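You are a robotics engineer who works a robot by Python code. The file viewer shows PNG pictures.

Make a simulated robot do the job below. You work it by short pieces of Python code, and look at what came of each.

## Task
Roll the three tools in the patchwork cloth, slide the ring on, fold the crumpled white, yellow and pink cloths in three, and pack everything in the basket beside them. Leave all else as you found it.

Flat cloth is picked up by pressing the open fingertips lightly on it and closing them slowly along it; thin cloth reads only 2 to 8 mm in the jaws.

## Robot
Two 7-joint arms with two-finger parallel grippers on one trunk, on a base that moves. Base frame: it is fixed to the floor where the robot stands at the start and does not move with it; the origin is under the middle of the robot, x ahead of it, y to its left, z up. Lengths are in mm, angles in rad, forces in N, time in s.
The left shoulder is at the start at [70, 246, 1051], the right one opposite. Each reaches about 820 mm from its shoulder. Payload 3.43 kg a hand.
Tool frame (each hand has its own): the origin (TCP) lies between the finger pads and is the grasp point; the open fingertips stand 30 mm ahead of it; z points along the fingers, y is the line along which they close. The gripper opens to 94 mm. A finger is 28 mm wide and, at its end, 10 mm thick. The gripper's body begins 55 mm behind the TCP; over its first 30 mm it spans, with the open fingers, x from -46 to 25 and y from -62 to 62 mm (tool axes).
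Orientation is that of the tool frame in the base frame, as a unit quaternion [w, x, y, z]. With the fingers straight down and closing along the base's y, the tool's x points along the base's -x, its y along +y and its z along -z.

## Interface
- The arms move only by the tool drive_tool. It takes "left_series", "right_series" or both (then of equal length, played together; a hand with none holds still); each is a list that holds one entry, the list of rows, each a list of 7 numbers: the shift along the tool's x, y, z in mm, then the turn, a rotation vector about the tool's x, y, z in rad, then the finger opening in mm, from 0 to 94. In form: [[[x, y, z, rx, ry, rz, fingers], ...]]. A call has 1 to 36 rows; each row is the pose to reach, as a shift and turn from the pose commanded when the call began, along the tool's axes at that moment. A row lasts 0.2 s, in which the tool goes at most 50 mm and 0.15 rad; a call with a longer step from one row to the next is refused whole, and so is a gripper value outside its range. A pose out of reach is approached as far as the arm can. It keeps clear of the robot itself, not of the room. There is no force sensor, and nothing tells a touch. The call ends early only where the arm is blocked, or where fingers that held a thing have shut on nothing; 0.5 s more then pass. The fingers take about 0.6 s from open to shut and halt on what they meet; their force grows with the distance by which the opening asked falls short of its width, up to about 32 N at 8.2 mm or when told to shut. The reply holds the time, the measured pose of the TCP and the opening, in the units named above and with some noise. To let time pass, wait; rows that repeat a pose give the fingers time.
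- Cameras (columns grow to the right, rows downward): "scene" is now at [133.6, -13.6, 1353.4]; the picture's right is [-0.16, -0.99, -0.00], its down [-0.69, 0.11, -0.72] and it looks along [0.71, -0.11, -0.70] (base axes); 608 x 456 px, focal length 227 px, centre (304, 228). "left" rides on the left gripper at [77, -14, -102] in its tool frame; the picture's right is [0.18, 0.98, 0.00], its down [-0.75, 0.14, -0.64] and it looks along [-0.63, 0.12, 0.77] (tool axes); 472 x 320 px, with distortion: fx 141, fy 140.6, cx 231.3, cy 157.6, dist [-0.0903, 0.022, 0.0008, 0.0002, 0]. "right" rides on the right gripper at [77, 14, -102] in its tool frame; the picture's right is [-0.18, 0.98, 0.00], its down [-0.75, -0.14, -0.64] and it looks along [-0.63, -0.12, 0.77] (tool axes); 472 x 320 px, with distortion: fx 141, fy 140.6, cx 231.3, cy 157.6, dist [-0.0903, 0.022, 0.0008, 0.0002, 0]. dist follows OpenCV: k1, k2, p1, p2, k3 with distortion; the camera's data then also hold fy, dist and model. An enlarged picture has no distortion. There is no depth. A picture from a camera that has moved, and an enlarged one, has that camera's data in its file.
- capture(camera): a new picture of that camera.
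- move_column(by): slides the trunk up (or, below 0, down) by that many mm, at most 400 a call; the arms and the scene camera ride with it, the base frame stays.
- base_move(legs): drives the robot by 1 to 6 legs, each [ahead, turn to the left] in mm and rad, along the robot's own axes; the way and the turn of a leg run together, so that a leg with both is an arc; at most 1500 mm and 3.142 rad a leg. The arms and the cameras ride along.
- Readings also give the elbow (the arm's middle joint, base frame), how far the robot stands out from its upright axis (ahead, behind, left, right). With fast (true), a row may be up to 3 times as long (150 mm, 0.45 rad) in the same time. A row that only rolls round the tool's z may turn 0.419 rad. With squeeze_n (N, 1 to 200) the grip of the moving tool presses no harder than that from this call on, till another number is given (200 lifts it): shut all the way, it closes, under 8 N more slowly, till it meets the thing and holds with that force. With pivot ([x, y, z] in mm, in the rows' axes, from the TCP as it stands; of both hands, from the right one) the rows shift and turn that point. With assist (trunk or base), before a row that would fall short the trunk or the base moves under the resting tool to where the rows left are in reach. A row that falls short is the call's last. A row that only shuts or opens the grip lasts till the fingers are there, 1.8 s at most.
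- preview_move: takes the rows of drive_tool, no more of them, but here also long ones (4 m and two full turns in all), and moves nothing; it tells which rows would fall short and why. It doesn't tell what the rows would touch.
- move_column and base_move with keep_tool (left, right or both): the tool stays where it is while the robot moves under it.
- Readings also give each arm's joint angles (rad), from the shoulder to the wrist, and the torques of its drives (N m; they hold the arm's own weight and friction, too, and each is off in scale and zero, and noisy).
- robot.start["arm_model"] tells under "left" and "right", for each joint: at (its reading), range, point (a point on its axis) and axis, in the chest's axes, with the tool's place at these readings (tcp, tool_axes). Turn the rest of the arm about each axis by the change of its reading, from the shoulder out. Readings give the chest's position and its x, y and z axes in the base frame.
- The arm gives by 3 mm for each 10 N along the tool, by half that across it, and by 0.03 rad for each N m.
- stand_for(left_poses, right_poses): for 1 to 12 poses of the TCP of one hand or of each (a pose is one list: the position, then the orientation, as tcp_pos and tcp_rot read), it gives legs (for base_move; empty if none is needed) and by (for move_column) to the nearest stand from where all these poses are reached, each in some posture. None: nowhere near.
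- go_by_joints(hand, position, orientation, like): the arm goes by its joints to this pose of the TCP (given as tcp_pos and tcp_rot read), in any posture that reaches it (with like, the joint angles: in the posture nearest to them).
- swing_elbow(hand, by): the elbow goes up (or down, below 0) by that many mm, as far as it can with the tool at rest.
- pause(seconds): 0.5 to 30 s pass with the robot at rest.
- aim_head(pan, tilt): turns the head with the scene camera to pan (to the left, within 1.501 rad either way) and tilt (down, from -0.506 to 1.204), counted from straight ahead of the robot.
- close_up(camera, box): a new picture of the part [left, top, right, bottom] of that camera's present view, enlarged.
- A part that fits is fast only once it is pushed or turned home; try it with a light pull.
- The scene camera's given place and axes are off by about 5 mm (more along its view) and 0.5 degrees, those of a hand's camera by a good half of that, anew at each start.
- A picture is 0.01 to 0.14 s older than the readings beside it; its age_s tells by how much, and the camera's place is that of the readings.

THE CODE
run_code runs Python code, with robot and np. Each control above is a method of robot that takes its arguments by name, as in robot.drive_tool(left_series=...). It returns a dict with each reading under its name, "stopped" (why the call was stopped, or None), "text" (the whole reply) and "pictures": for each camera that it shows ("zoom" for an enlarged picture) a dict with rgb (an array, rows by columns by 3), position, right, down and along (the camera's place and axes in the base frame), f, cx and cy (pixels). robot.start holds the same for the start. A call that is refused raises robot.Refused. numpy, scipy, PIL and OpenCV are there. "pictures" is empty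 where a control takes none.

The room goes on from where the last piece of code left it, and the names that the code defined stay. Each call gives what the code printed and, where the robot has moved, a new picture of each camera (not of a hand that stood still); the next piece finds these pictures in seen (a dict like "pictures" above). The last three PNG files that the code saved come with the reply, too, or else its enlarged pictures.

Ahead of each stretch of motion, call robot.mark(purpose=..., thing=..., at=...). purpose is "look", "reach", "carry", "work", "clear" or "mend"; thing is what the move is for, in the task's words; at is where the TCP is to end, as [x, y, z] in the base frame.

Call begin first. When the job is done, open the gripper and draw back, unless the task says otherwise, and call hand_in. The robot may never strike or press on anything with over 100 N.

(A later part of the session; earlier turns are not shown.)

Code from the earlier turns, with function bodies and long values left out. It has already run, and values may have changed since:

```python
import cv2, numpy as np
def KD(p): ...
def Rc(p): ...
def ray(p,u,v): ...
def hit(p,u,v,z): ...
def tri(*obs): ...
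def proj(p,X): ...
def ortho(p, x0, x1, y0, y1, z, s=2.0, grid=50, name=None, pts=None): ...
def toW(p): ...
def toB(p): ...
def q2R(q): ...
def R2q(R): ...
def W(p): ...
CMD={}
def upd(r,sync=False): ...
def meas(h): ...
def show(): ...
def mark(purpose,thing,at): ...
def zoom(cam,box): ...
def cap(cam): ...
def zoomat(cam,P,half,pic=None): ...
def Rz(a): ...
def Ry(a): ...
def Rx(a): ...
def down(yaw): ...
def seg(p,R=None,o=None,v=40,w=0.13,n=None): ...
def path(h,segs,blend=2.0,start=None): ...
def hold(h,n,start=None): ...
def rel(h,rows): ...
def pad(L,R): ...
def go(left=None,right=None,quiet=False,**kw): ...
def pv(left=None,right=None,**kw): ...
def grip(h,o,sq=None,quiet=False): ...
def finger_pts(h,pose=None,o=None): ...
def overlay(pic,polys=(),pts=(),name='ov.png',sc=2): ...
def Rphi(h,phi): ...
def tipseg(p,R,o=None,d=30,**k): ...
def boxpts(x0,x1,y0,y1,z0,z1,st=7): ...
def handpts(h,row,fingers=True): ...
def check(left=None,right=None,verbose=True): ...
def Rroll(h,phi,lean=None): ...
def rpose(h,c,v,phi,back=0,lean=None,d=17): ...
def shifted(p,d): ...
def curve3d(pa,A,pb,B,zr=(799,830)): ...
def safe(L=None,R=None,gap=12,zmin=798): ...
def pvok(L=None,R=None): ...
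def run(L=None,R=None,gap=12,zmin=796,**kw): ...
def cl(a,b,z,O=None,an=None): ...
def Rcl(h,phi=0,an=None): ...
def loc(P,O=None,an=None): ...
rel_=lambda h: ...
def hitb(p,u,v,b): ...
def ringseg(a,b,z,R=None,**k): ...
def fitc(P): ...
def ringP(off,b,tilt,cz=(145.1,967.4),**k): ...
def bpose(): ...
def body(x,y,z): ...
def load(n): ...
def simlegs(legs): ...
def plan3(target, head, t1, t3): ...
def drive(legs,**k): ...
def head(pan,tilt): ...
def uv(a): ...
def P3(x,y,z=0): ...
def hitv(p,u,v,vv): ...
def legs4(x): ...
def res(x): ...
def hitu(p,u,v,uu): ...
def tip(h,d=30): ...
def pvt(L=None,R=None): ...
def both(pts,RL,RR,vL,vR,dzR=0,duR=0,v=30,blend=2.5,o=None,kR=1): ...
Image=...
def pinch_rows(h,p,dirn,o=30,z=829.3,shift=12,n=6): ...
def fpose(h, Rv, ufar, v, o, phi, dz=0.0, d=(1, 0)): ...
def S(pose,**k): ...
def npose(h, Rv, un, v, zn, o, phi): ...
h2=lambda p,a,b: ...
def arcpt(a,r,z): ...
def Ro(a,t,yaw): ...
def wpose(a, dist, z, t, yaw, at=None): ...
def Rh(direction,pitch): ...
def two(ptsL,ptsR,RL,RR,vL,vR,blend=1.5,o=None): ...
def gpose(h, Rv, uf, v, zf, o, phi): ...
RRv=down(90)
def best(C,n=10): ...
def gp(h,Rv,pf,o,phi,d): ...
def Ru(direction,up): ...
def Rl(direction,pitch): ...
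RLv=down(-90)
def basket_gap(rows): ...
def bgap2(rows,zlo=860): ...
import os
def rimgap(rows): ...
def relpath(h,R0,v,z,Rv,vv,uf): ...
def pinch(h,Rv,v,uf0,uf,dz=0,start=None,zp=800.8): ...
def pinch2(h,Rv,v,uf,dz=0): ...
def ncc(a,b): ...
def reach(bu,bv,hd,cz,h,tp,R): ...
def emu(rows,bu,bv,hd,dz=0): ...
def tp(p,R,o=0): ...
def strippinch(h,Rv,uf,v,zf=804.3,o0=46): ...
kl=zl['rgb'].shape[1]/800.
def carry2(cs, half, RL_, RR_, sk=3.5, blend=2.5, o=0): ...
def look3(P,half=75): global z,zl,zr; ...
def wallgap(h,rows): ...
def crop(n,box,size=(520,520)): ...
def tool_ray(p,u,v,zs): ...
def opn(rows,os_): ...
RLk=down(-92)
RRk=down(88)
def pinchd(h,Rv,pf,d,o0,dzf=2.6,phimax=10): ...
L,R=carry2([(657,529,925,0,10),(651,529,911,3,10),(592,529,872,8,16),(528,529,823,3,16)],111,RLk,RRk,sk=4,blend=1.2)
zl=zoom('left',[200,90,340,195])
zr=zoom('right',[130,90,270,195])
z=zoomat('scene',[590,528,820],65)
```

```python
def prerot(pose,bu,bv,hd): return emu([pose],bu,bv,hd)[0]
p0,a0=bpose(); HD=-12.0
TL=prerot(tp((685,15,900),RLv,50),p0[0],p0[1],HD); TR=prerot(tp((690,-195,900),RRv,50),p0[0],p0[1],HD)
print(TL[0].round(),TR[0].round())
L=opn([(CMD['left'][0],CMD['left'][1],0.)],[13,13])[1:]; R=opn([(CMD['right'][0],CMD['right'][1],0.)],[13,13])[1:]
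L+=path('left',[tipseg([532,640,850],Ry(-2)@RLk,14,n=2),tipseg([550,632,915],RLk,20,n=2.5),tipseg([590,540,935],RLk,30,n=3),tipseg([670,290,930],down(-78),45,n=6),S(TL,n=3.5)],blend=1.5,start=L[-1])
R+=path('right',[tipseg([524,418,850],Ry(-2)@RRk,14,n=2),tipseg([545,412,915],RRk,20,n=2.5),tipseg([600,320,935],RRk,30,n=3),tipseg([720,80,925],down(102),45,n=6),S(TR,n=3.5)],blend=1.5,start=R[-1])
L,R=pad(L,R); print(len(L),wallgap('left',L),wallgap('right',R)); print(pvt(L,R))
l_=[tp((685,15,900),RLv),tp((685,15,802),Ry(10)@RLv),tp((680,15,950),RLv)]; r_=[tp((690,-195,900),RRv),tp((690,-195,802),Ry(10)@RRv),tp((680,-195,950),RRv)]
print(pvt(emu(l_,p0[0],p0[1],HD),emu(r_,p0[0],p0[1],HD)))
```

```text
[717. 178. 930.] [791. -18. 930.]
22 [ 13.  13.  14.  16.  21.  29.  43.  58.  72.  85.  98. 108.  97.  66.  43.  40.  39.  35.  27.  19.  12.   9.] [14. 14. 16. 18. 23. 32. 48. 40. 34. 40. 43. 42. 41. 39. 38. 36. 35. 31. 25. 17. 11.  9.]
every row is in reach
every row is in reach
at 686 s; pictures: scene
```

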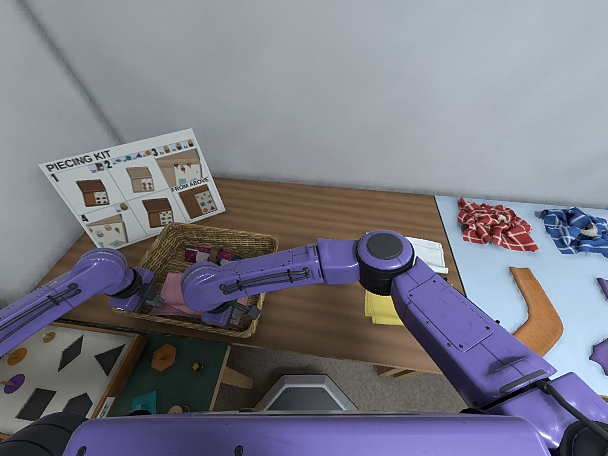

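```python
mark('clear','pink cloth',L[-1][0])
r=run(L,R,squeeze_n=30)
z=zoomat('scene',[600,528,820],65); Image.fromarray(z['rgb']).resize((1216,912),Image.LANCZOS).save('a.png')
_=ortho(z,480,740,360,700,816,s=3,grid=20,name='o.png')
zy=zoomat('scene',[630,-80,805],75)
_=ortho(zy,520,740,-250,90,806,s=3,grid=20,name='b.png')
```

```text
rows 22 min gap 98 @21 lowest L 822 R 822
NOTE ["left joints allow a turn about the tool's z of: [3.665, -2.793]", "right joints allow a turn about the tool's z of: [3.665, -2.618]"]
t 691.4 stopped None base [224.9 188.9] 7.5 chest z 1166.6
left [716.3 178.2 929.9] err [-0.4 -0.2 -0.1] aerr 0.004 open 49.9 q [1.83, -0.01, 1.12, 1.34, -0.78, -1.43, 0.27] elb [ 546.  446. 1229.]
right [791.1 -18.5 929.8] err [-0.3 -0.6 -0.2] aerr 0.006 open 49.9 q [1.3, 0.95, 1.79, 1.64, -1.11, -1.92, -0.48] elb [ 538. -241. 1121.]
at 691 s; pictures: scene, right, left, a.png, o.png, b.png
```

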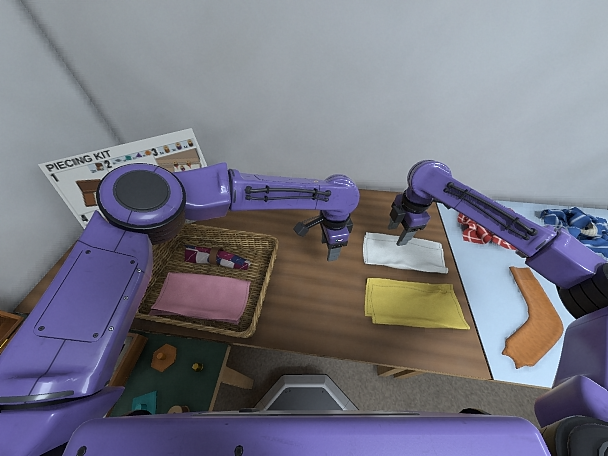

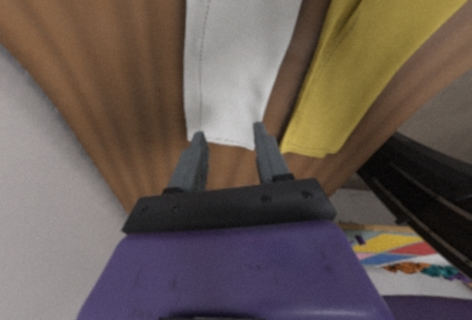

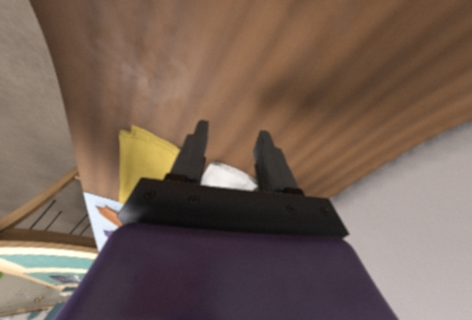

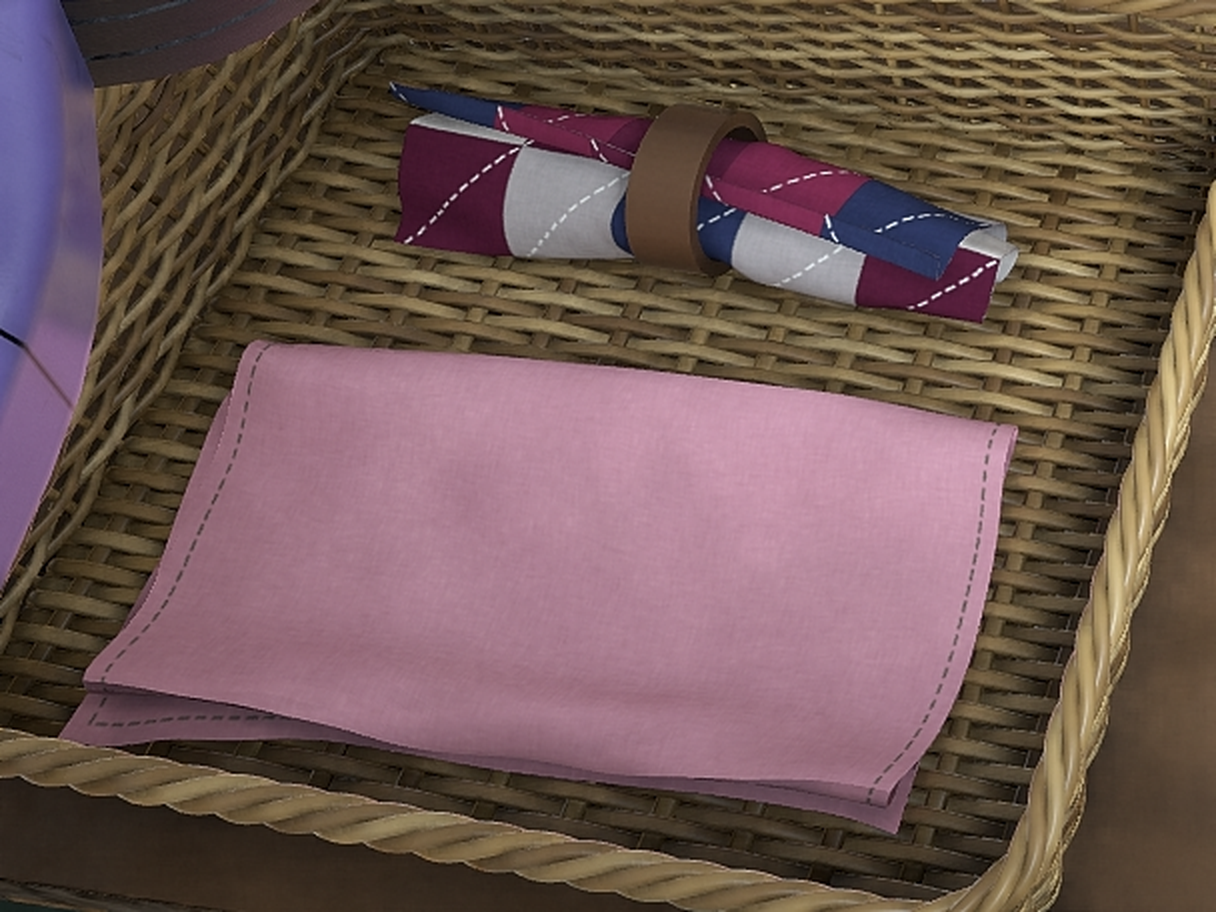

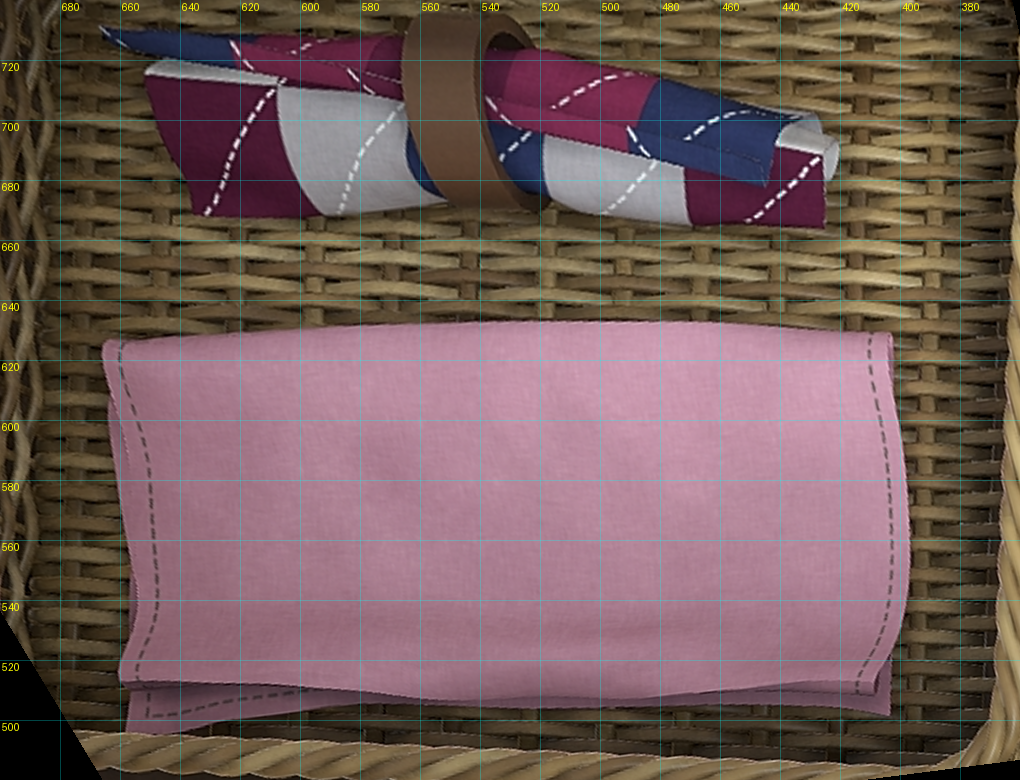

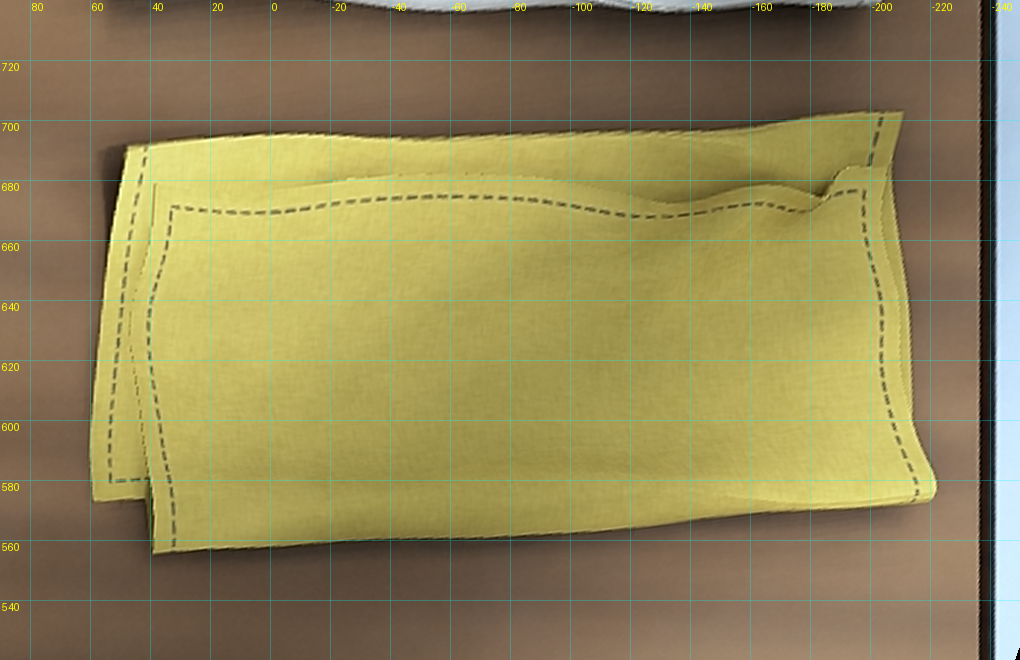

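```python
mark('reach','yellow cloth (folded)',[685,15,930])
r=drive([[0,-0.34]])
print(tip('left'),tip('right'))
zl=zoomat('left',[680,25,805],45); zr=zoomat('right',[685,-190,805],45)
Image.fromarray(np.hstack([zl['rgb'],zr['rgb']])).resize((1600,540),Image.LANCZOS).save('h.png')
ortho(zl,630,750,-40,80,806,s=5,grid=10,name='a.png'); ortho(zr,630,750,-250,-130,806,s=5,grid=10,name='b.png')
Image.fromarray(np.hstack([np.array(Image.open('a.png')),np.array(Image.open('b.png'))])).save('o.png'); os.remove('a.png'); os.remove('b.png')
```

```text
t 693.3 stopped None base [226.8 185.7] -11.9 chest z 1166.6
left [685.4  14.2 930.3] err [0. 0. 0.] aerr 0.000 open 49.9 q [1.83, -0.01, 1.12, 1.34, -0.78, -1.43, 0.27] elb [ 614.  325. 1229.]
right [ 690.3 -196.5  929.6] err [0. 0. 0.] aerr 0.000 open 49.9 q [1.3, 0.95, 1.79, 1.64, -1.11, -1.92, -0.48] elb [ 378. -321. 1122.]
[685.4  14.1 900.3] [ 690.5 -196.4  899.6]
at 693 s; pictures: scene, right, left, h.png, o.png
```

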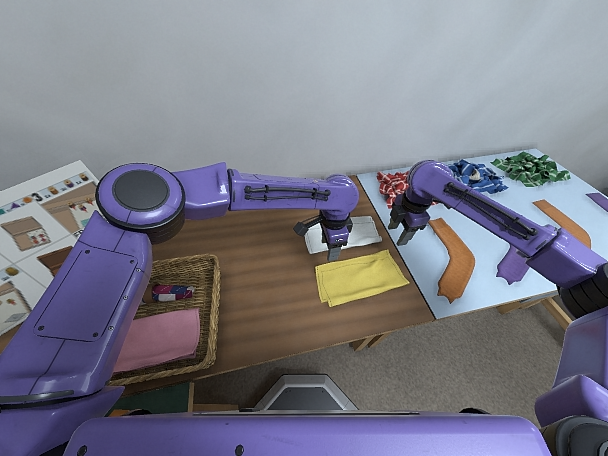

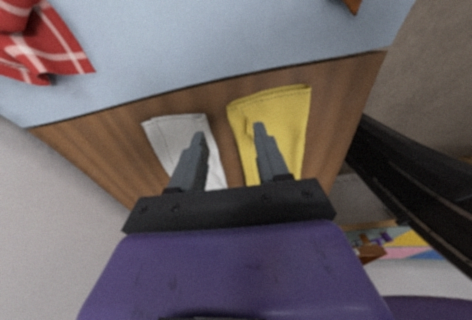

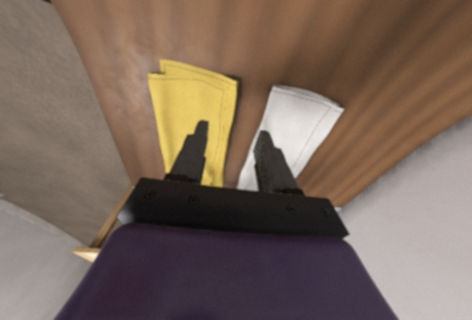

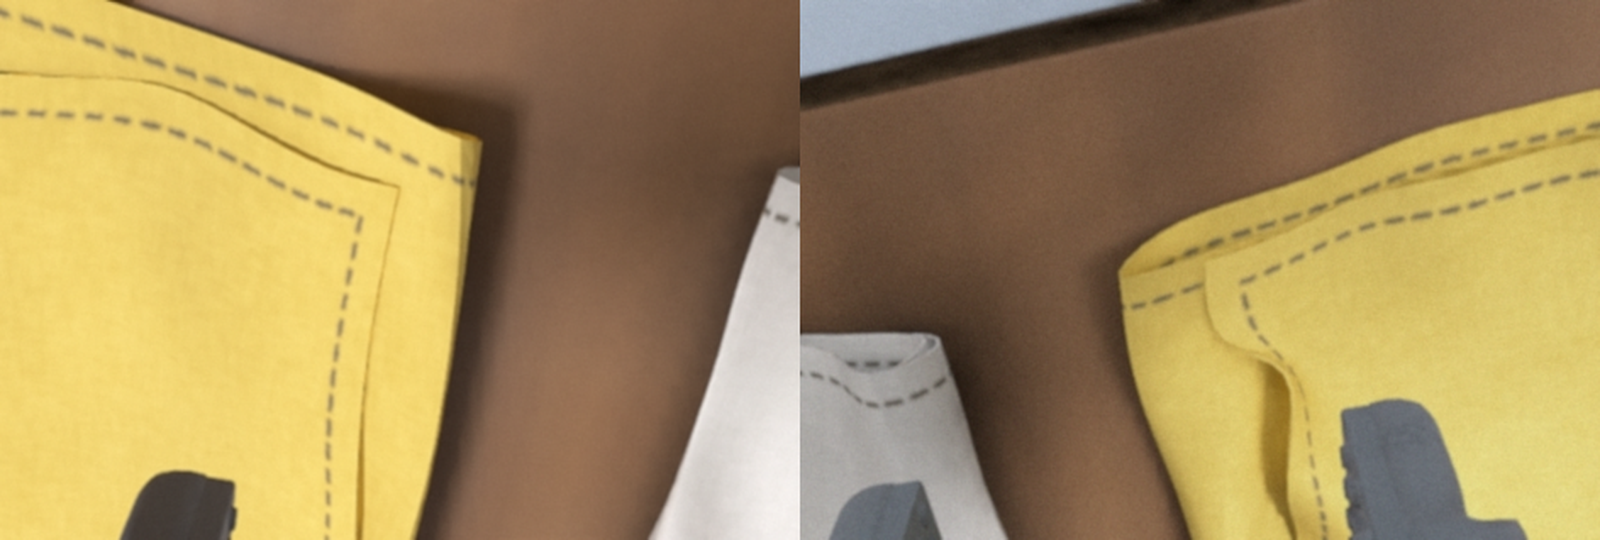

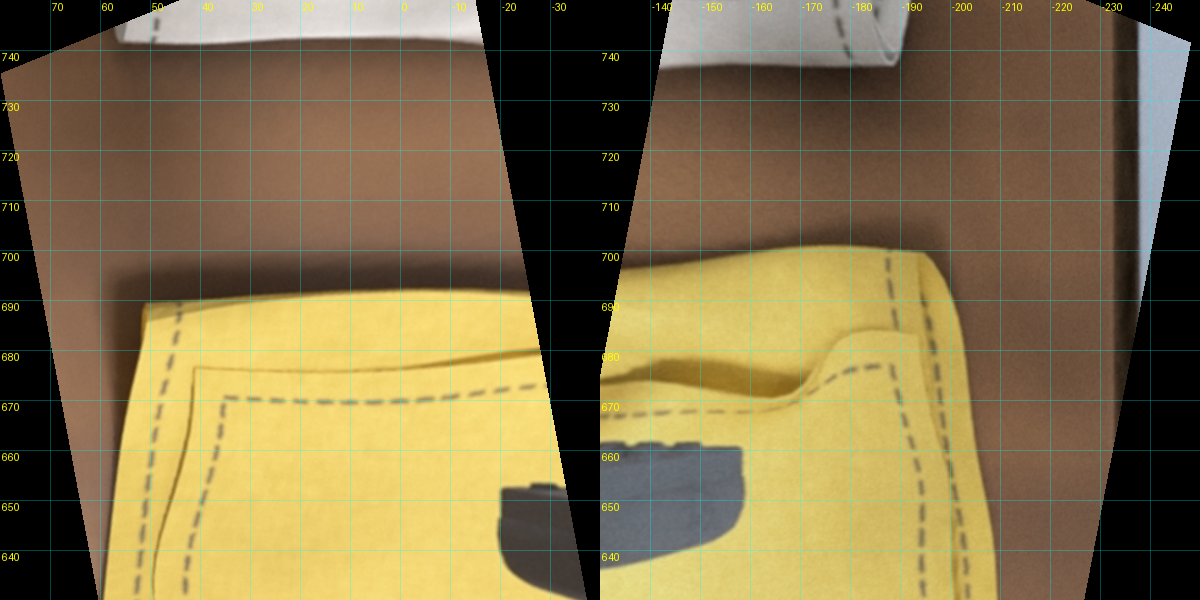

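```python
RLy=down(-92); RRy=down(92)
pfL=(653,22,802.9); pfR=(660,-180,802.9)
L=path('left',[S(gp('left',RLy,(653,22,830),50,2,(-1,0)),n=3),S(gp('left',RLy,pfL,50,2,(-1,0)),n=3.5)],blend=1.0)
R=path('right',[S(gp('right',RRy,(660,-180,830),50,2,(-1,0)),n=3),S(gp('right',RRy,pfR,50,2,(-1,0)),n=3.5)],blend=1.0)
L,R=pad(L,R)
mark('reach','yellow cloth (folded)',L[-1][0])
r=run(L,R,squeeze_n=30)
def look2():
    global zl,zr
    zl=zoom('left',[170,85,300,180]); zr=zoom('right',[165,85,295,180])
    Image.fromarray(np.hstack([zl['rgb'],zr['rgb']])).resize((1700,575),Image.LANCZOS).save('h.png')
look2()
```

```text
rows 8 min gap 90 @4 lowest L 801 R 800
NOTE ["left joints allow a turn about the tool's z of: [3.316, -3.142]", "right joints allow a turn about the tool's z of: [3.665, -2.443]"]
t 695.4 stopped None base [226.8 185.7] -11.9 chest z 1167.0
left [679.5  22.1 832.6] err [0.5 0.1 0.6] aerr 0.003 open 49.9 q [1.64, -0.05, 1.03, 1.26, -0.92, -1.28, 0.17] elb [ 618.  315. 1173.]
right [ 685.7 -179.7  831.7] err [-0.3  0.3  0.4] aerr 0.003 open 49.9 q [1.14, 0.86, 1.74, 1.56, -1.3, -1.73, -0.6] elb [ 387. -306. 1084.]
at 695 s; pictures: scene, right, left, h.png
```

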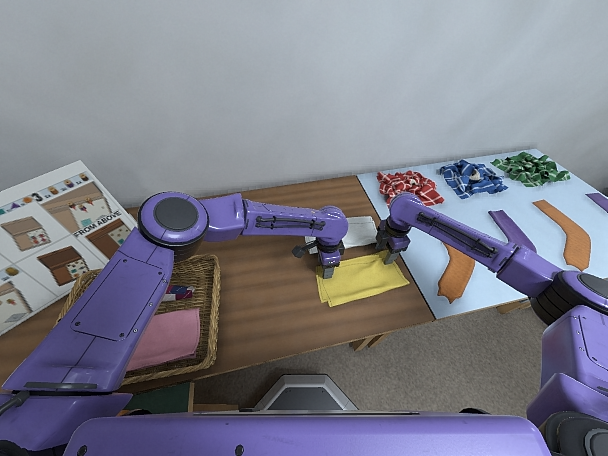

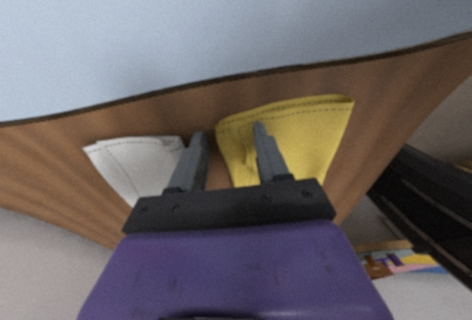

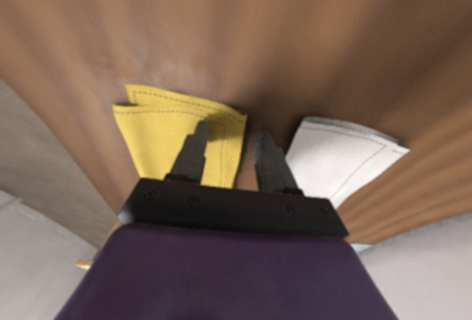

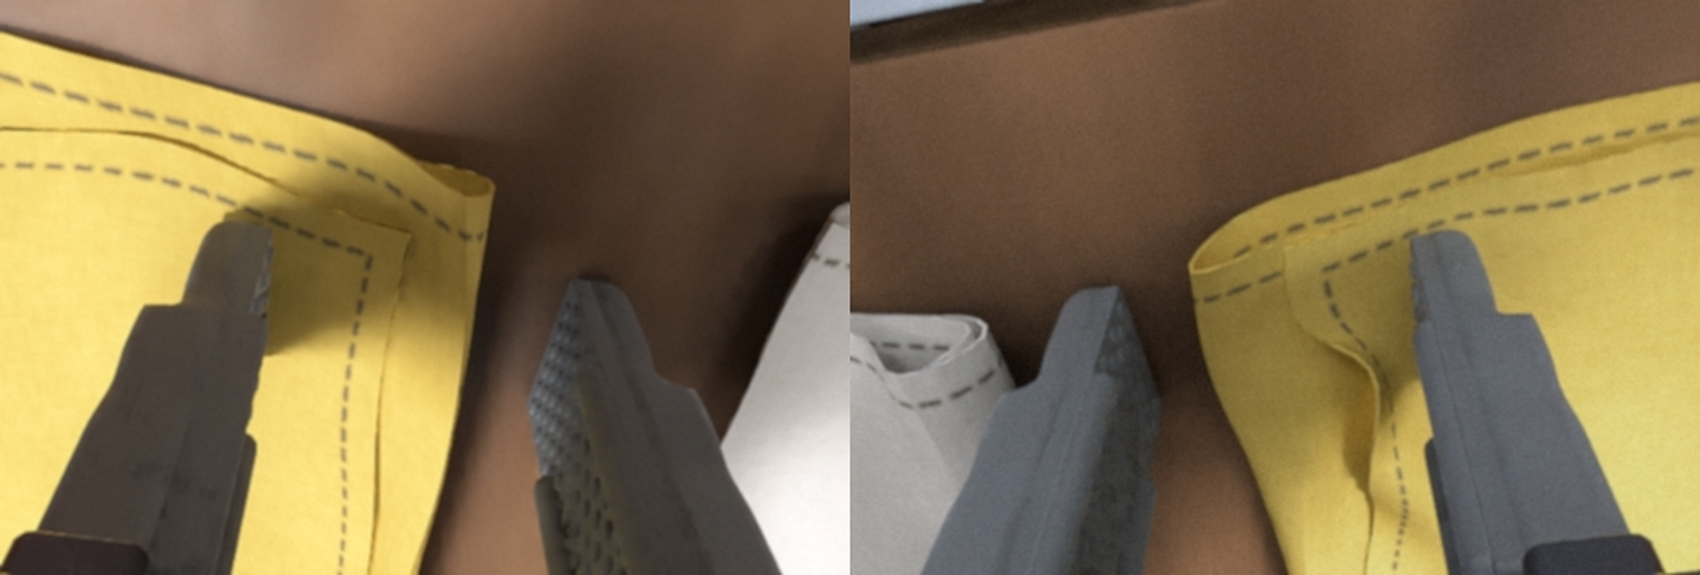

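```python
pfL=(653,22,802.3); pfR=(660,-180,802.3)
PL=pinchd('left',RLy,pfL,(-1,0),50,dzf=2.0); PR=pinchd('right',RRy,pfR,(-1,0),50,dzf=2.0)
print([p_[2] for p_ in PL])
r=run(PL[:6],PR[:6],squeeze_n=30)
look2()
```

```text
[47.0, 43.0, 39.0, 35.0, 31.0, 27.0, 23.0, 19.0, 15.0, 11.0, 7.0, 3.0, 0.0, 0.0, 0.0]
rows 6 min gap 90 @5 lowest L 800 R 800
NOTE ["left joints allow a turn about the tool's z of: [3.316, -3.142]", "right joints allow a turn about the tool's z of: [3.665, -2.443]"]
t 697.1 stopped None base [226.8 185.7] -11.9 chest z 1167.0
left [668.4  22.9 832. ] err [0.3 0.9 0.5] aerr 0.007 open 26.8 q [1.65, -0.05, 1.02, 1.3, -0.91, -1.27, 0.19] elb [ 618.  315. 1175.]
right [ 675.  -179.1  831.3] err [-0.1  0.9  0.5] aerr 0.003 open 25.9 q [1.14, 0.89, 1.73, 1.59, -1.28, -1.74, -0.58] elb [ 382. -309. 1086.]
at 697 s; pictures: scene, right, left, h.png
```

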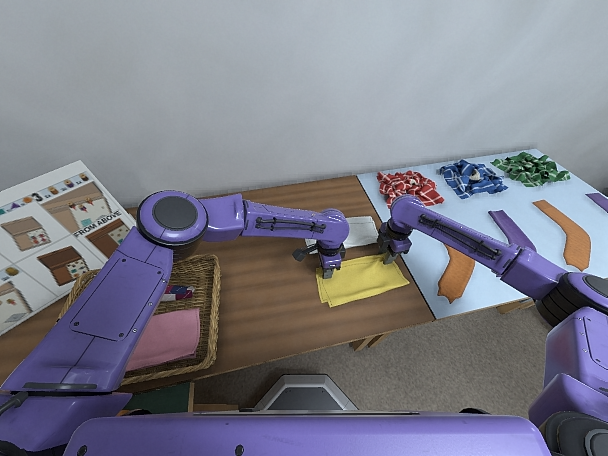

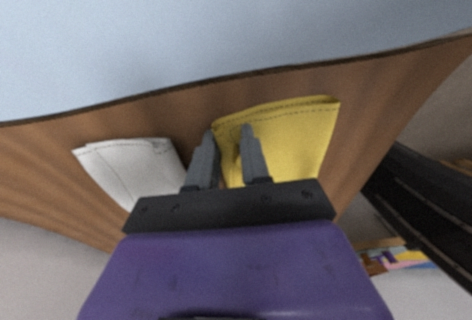

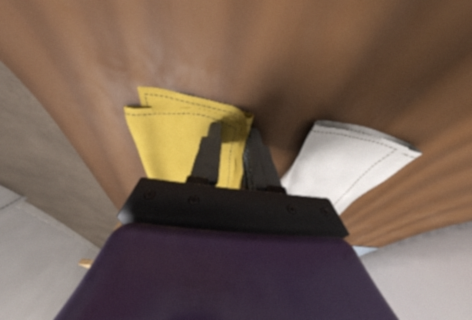

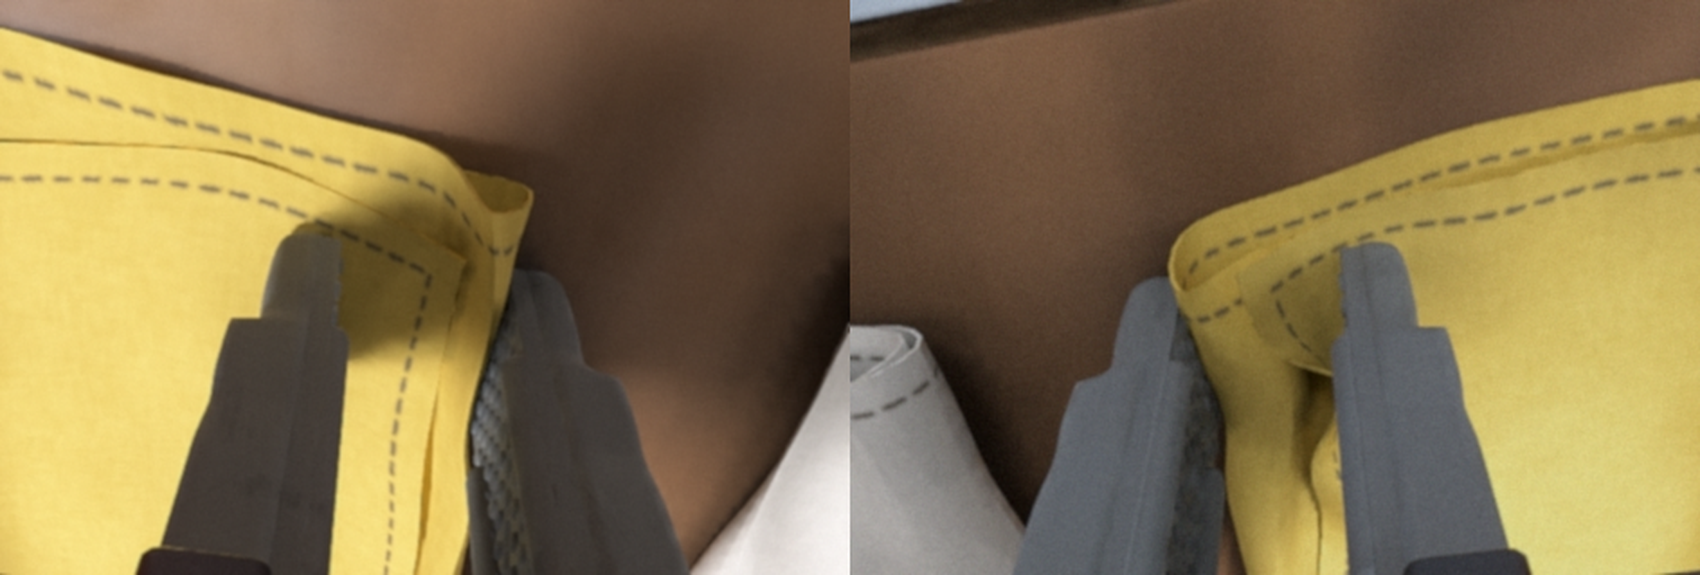

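```python
PL=pinchd('left',RLy,(653,22,802.0),(-1,0),26,dzf=1.9); PR=pinchd('right',RRy,(660,-180,801.5),(-1,0),26,dzf=1.6)
r=run(PL,PR,squeeze_n=32)
look2()
zy=zoomat('scene',[630,-80,805],75)
_=ortho(zy,520,740,-250,90,806,s=3,grid=20,name='b.png')
```

```text
rows 9 min gap 90 @5 lowest L 800 R 799
NOTE ["left joints allow a turn about the tool's z of: [3.316, -3.316]", "right joints allow a turn about the tool's z of: [3.665, -2.443]"]
t 698.9 stopped None base [226.8 185.7] -11.9 chest z 1167.0
left [660.8  22.6 831.8] err [0.1 0.6 0.7] aerr 0.005 open 2.4 q [1.6, -0.04, 1.06, 1.22, -0.78, -1.35, 0.11] elb [ 618.  316. 1162.]
right [ 667.5 -179.2  831.5] err [0.2 0.8 1.5] aerr 0.004 open 2.9 q [1.18, 0.85, 1.69, 1.52, -1.16, -1.84, -0.56] elb [ 394. -303. 1089.]
at 699 s; pictures: scene, right, left, h.png, b.png
```

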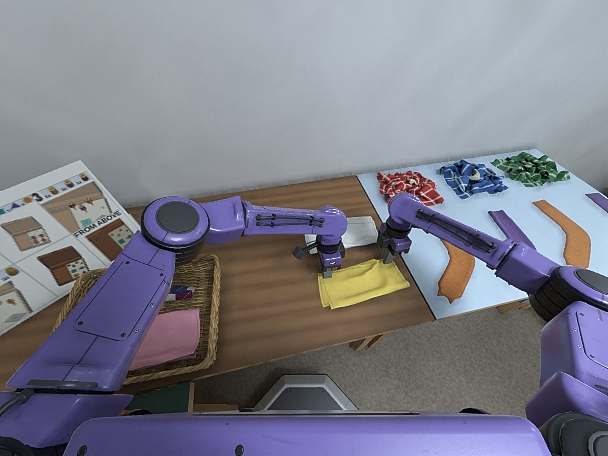

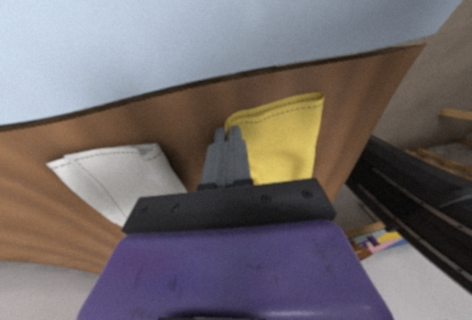

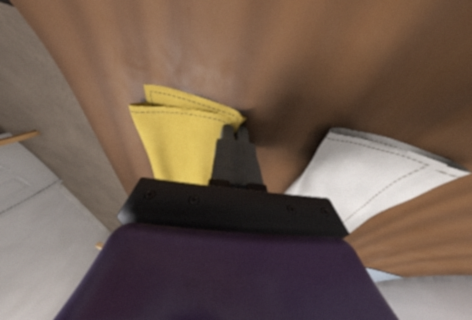

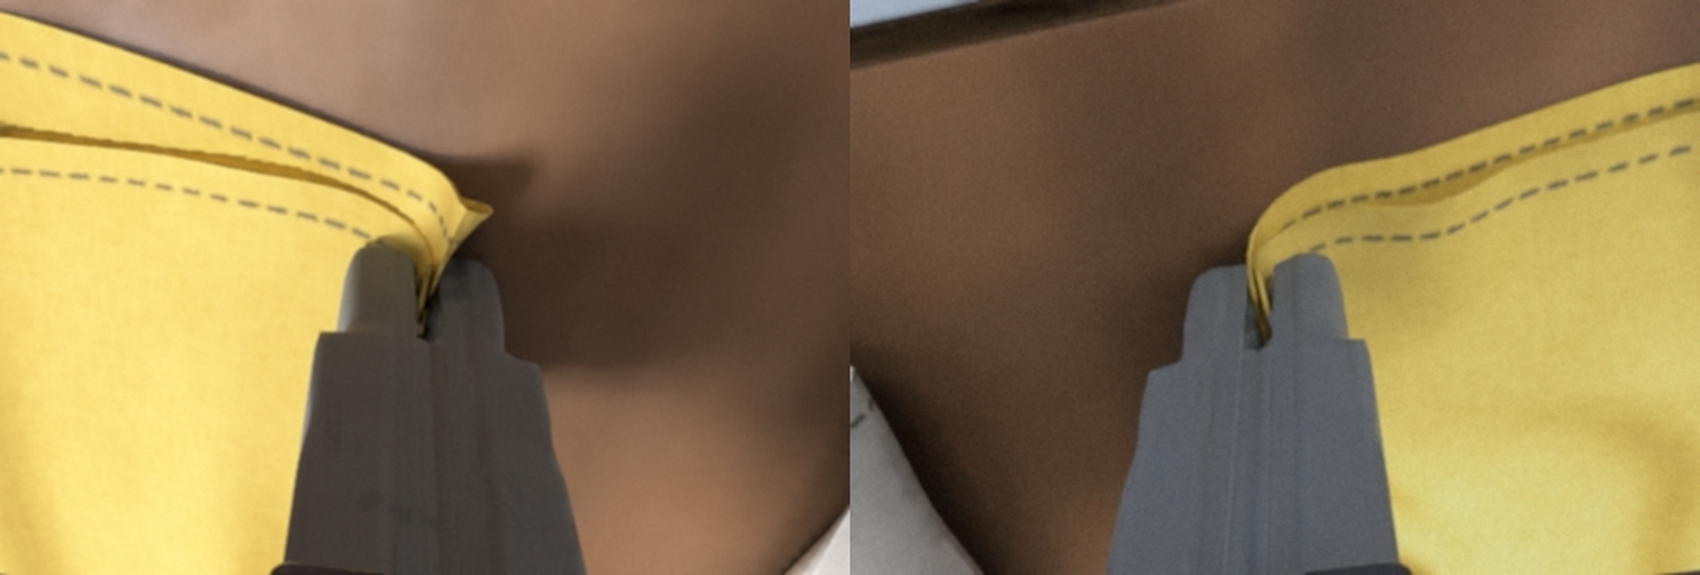

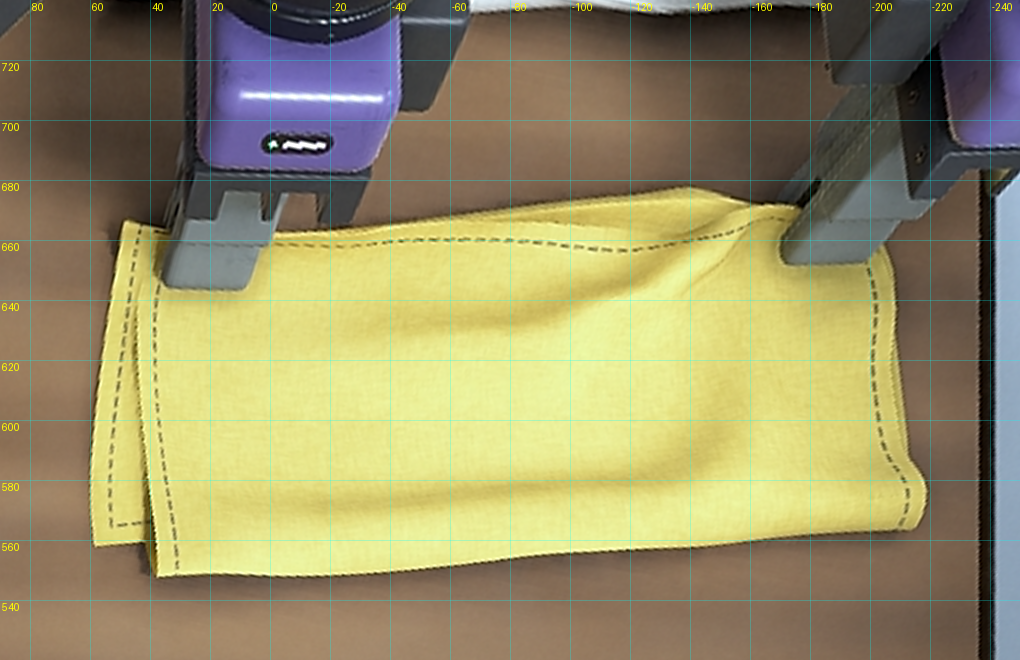

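```python
tl,tr=tip('left'),tip('right'); print(tl,tr)
L=path('left',[tipseg([tl[0]-1,tl[1],812],Ry(9)@RLy,0,n=2),tipseg([635,tl[1],880],Ry(4)@RLy,0,v=20),tipseg([625,tl[1]+10,1015],RLy,0,v=28)],blend=1.5)
R=path('right',[tipseg([tr[0]-1,tr[1],811],Ry(9)@RRy,0,n=2),tipseg([642,tr[1],880],Ry(4)@RRy,0,v=20),tipseg([632,tr[1]+10,1015],RRy,0,v=28)],blend=1.5)
L,R=pad(L,R)
mark('carry','yellow cloth (folded)',[605,630,865])
r=run(L,R,squeeze_n=32)
look3([625,-70,960],90)
```

```text
[655.5  22.  801.6] [ 662.5 -180.   800.4]
rows 12 min gap 90 @0 lowest L 802 R 801
NOTE ["left joints allow a turn about the tool's z of: [4.189, -2.793]", "right joints allow a turn about the tool's z of: [4.887, -3.142]"]
t 701.9 stopped None base [226.8 185.7] -11.9 chest z 1165.2
left [ 625.5   32.3 1045.1] err [0.5 0.3 0.1] aerr 0.006 open 2.2 q [2.11, 0.09, 1.23, 1.6, -0.56, -1.57, 0.4] elb [ 593.  359. 1305.]
right [ 632.2 -169.6 1045. ] err [ 0.2  0.4 -0. ] aerr 0.002 open 2.9 q [1.57, 1.08, 1.77, 1.91, -0.73, -2.19, -0.2] elb [ 350. -339. 1171.]
at 703 s; pictures: scene, right, left, h.png, a.png
```

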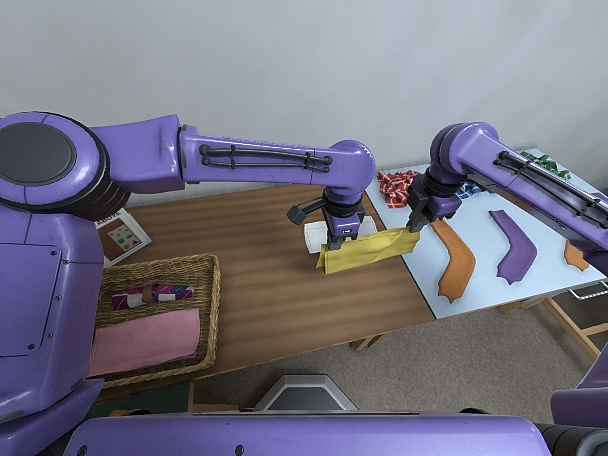

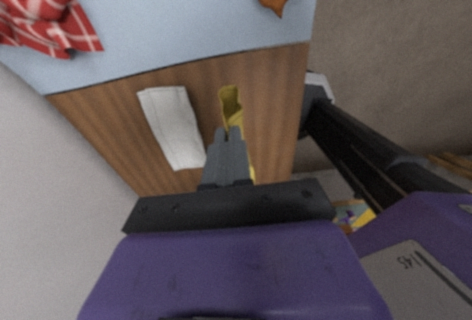

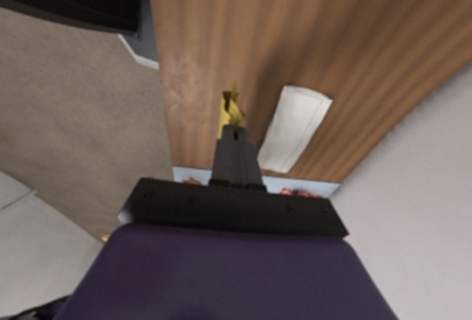

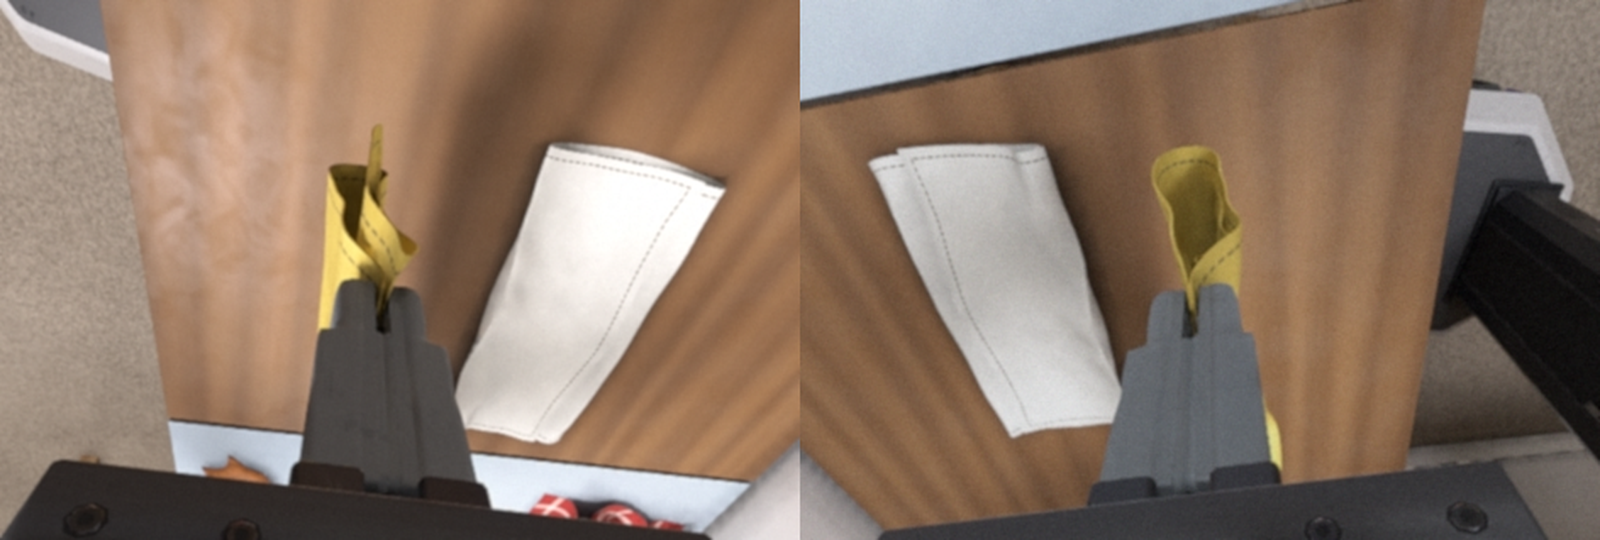

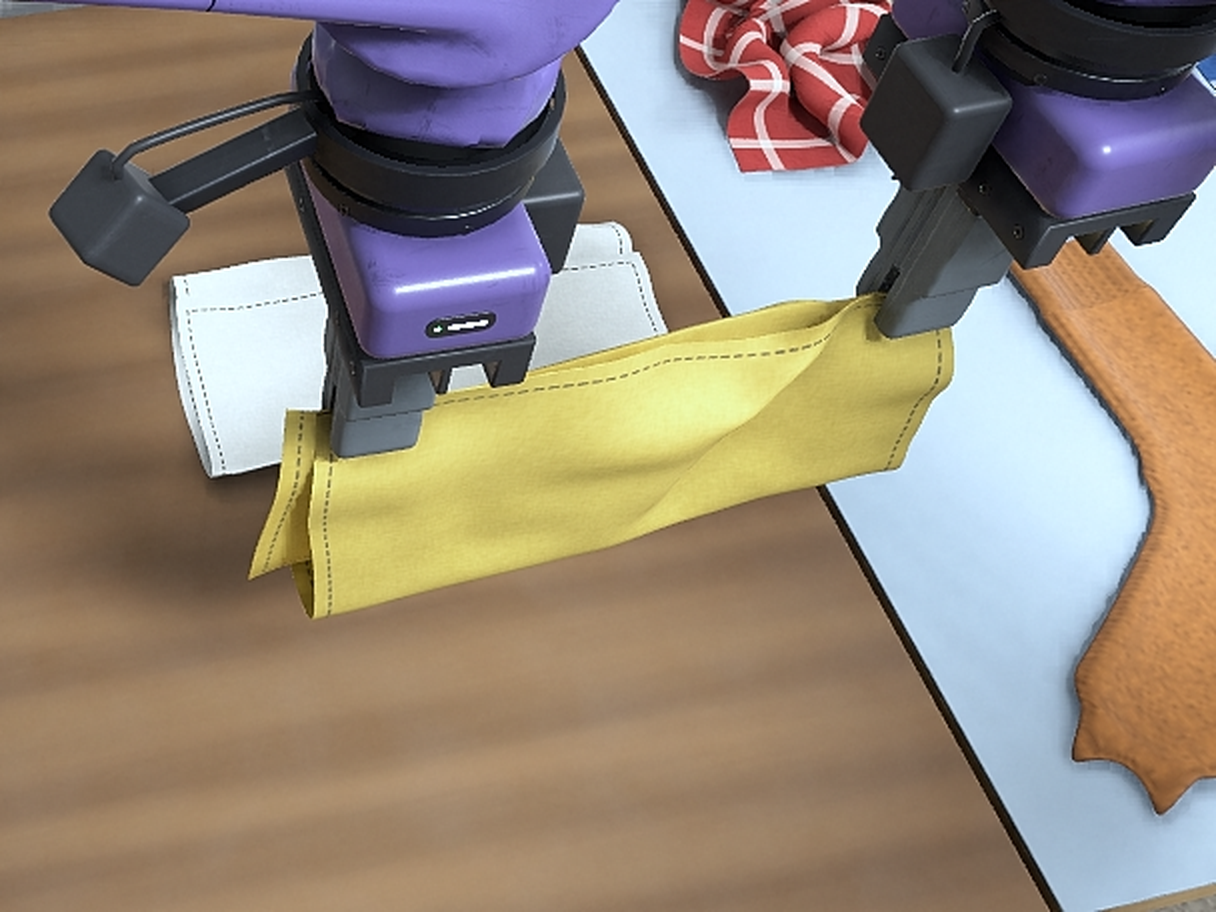

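```python
print('L fold',tri((z,313/2,618/2),(zl,330*kl,166*kl)),'L inner',tri((z,249/2,580/2),(zl,378*kl,124*kl)),'R',tri((z,899/2,468/2),(zr,(1195-800)*kl,147*kl)))
for px in [(313,618),(480,575),(630,542),(760,503),(899,468)]: print(hit(z,px[0]/2,px[1]/2,912).round())
print(tip('left'),tip('right'))
mark('carry','yellow cloth (folded)',[605,630,865])
r=drive([[0,0.345]])
print(tip('left'),tip('right'))
```

```text
L fold (array([605. ,  48.5, 914.1]), array([0.6, 0.6])) L inner (array([623.8,  69.6, 918.9]), array([0.6, 0.6])) R (array([ 625.2, -202. ,  919.9]), array([8.3, 8.3]))
[606.  47. 912.]
[610. -22. 912.]
[612. -87. 912.]
[ 618. -146.  912.]
[ 621. -210.  912.]
[ 625.   32. 1015.] [ 632. -170. 1015.]
t 704.8 stopped None base [225.2 186.3] 7.6 chest z 1165.2
left [ 653.5  175.  1045.3] err [0. 0. 0.] aerr 0.000 open 2.2 q [2.11, 0.09, 1.23, 1.6, -0.56, -1.57, 0.4] elb [ 514.  473. 1305.]
right [ 728.2  -11.9 1044.8] err [0. 0. 0.] aerr 0.000 open 2.9 q [1.57, 1.08, 1.76, 1.91, -0.73, -2.19, -0.2] elb [ 519. -265. 1172.]
[ 653.4  175.  1015.3] [ 728.2  -12.  1014.8]
at 705 s; pictures: scene, right, left
```

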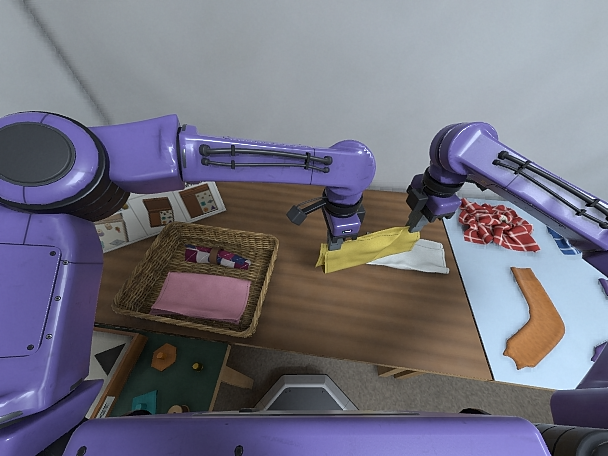

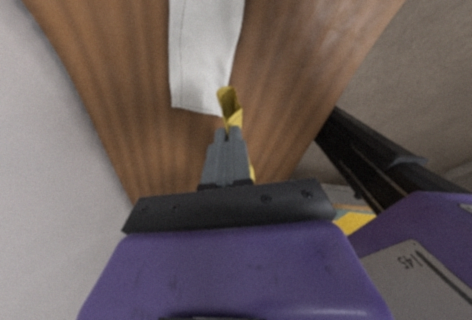

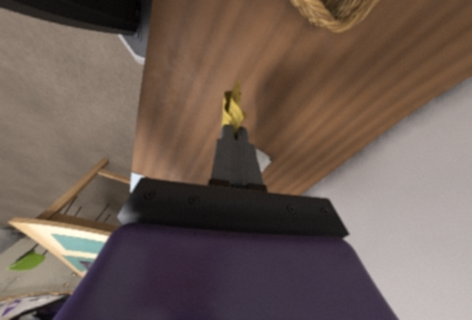

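```python
def pair_state():
    tl,tr=tip('left'),tip('right'); m=(tl+tr)/2; d=(tl-tr)/2
    return m,np.hypot(d[0],d[1]),np.degrees(np.arctan2(-d[0],d[1]))
def pairpath(cs,RL0,RR0,half,blend=2.0):
    # cs: (u,v,z,yaw,phi,speed[,opening]); RL0,RR0: orientations at yaw 0, phi 0
    m,_,y0=pair_state(); prev=m; SL=[];SR=[]
    for c in cs:
        n=max(np.linalg.norm(np.array(c[:3])-prev)/c[5],1); prev=np.array(c[:3],float); Q=Rz(c[3]); e=Q@np.array([0,half,0.]); oo=c[6] if len(c)>6 else 0
        SL.append(tipseg(prev+e,Q@Ry(-c[4])@RL0,oo,n=n,v=48,w=0.145)); SR.append(tipseg(prev-e,Q@Ry(-c[4])@RR0,oo,n=n,v=48,w=0.145))
    return pad(path('left',SL,blend),path('right',SR,blend))
m,half,yaw=pair_state(); print(m,half,yaw)
RL0=Rz(-yaw)@CMD['left'][1]; RR0=Rz(-yaw)@CMD['right'][1]
L,R=pairpath([(655,185,1020,15.5,0,30),(615,290,1020,9,0,36),(572,400,1020,2.5,0,36),(535,505,1015,-1.9,0,32),(530,529,985,-1.9,0,20),(528,529,945,-1.9,0,16)],RL0,RR0,half)
sep=[np.linalg.norm((a[0]+30*a[1][:,2])-(b[0]+30*b[1][:,2])) for a,b in zip(L,R)]
print(len(L),np.round(sep,1)); print([( (l_[0]+30*l_[1][:,2]).round()[1:].tolist()) for l_ in R]); print(pvt(L,R))
```

```text
[ 690.8   81.5 1015.1] 100.69753145845132 21.80482704440323
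21 [201.3 201.2 201.1 201.2 201.2 201.1 201.1 201.2 201.2 201.1 201.2 201.3 201.3 201.3 201.3 201.4 201.4 201.4 201.4 201.4 201.4]
[[-6.0, 1015.0], [13.0, 1016.0], [39.0, 1017.0], [66.0, 1019.0], [93.0, 1020.0], [123.0, 1020.0], [154.0, 1020.0], [185.0, 1020.0], [216.0, 1020.0], [247.0, 1020.0], [280.0, 1020.0], [310.0, 1019.0], [339.0, 1018.0], [368.0, 1017.0], [394.0, 1014.0], [412.0, 1004.0], [423.0, 990.0], [428.0, 974.0], [428.0, 960.0], [428.0, 949.0], [428.0, 945.0]]
every row is in reach
at 706 s; pictures: scene
```

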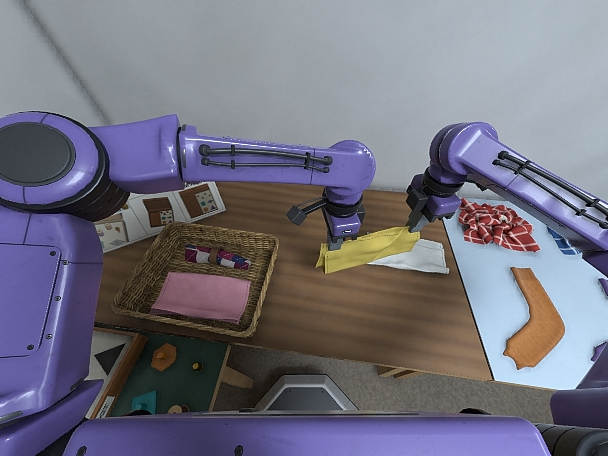

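```python
mark('carry','yellow cloth (folded)',L[-1][0])
r=run(L,R,squeeze_n=32)
look3([560,528,870],75)
```

```text
rows 21 min gap 89 @9 lowest L 945 R 945
NOTE ["left joints allow a turn about the tool's z of: [2.618, -3.665]", "right joints allow a turn about the tool's z of: [1.745, -3.491]"]
t 710.3 stopped None base [225.3 186.3] 7.6 chest z 1168.0
left [531.3 631.  974.7] err [-0.2  1.4 -0.3] aerr 0.006 open 2.2 q [2.26, 1.76, 0.92, 2.22, -0.95, -2.06, -0.61] elb [ 211.  725. 1135.]
right [525.2 429.1 974.6] err [ 0.5  0.7 -0.4] aerr 0.005 open 2.9 q [1.67, -0.3, 1.49, 1.39, -0.9, -1.78, 0.83] elb [ 576.   98. 1192.]
at 710 s; pictures: scene, right, left, h.png, a.png
```

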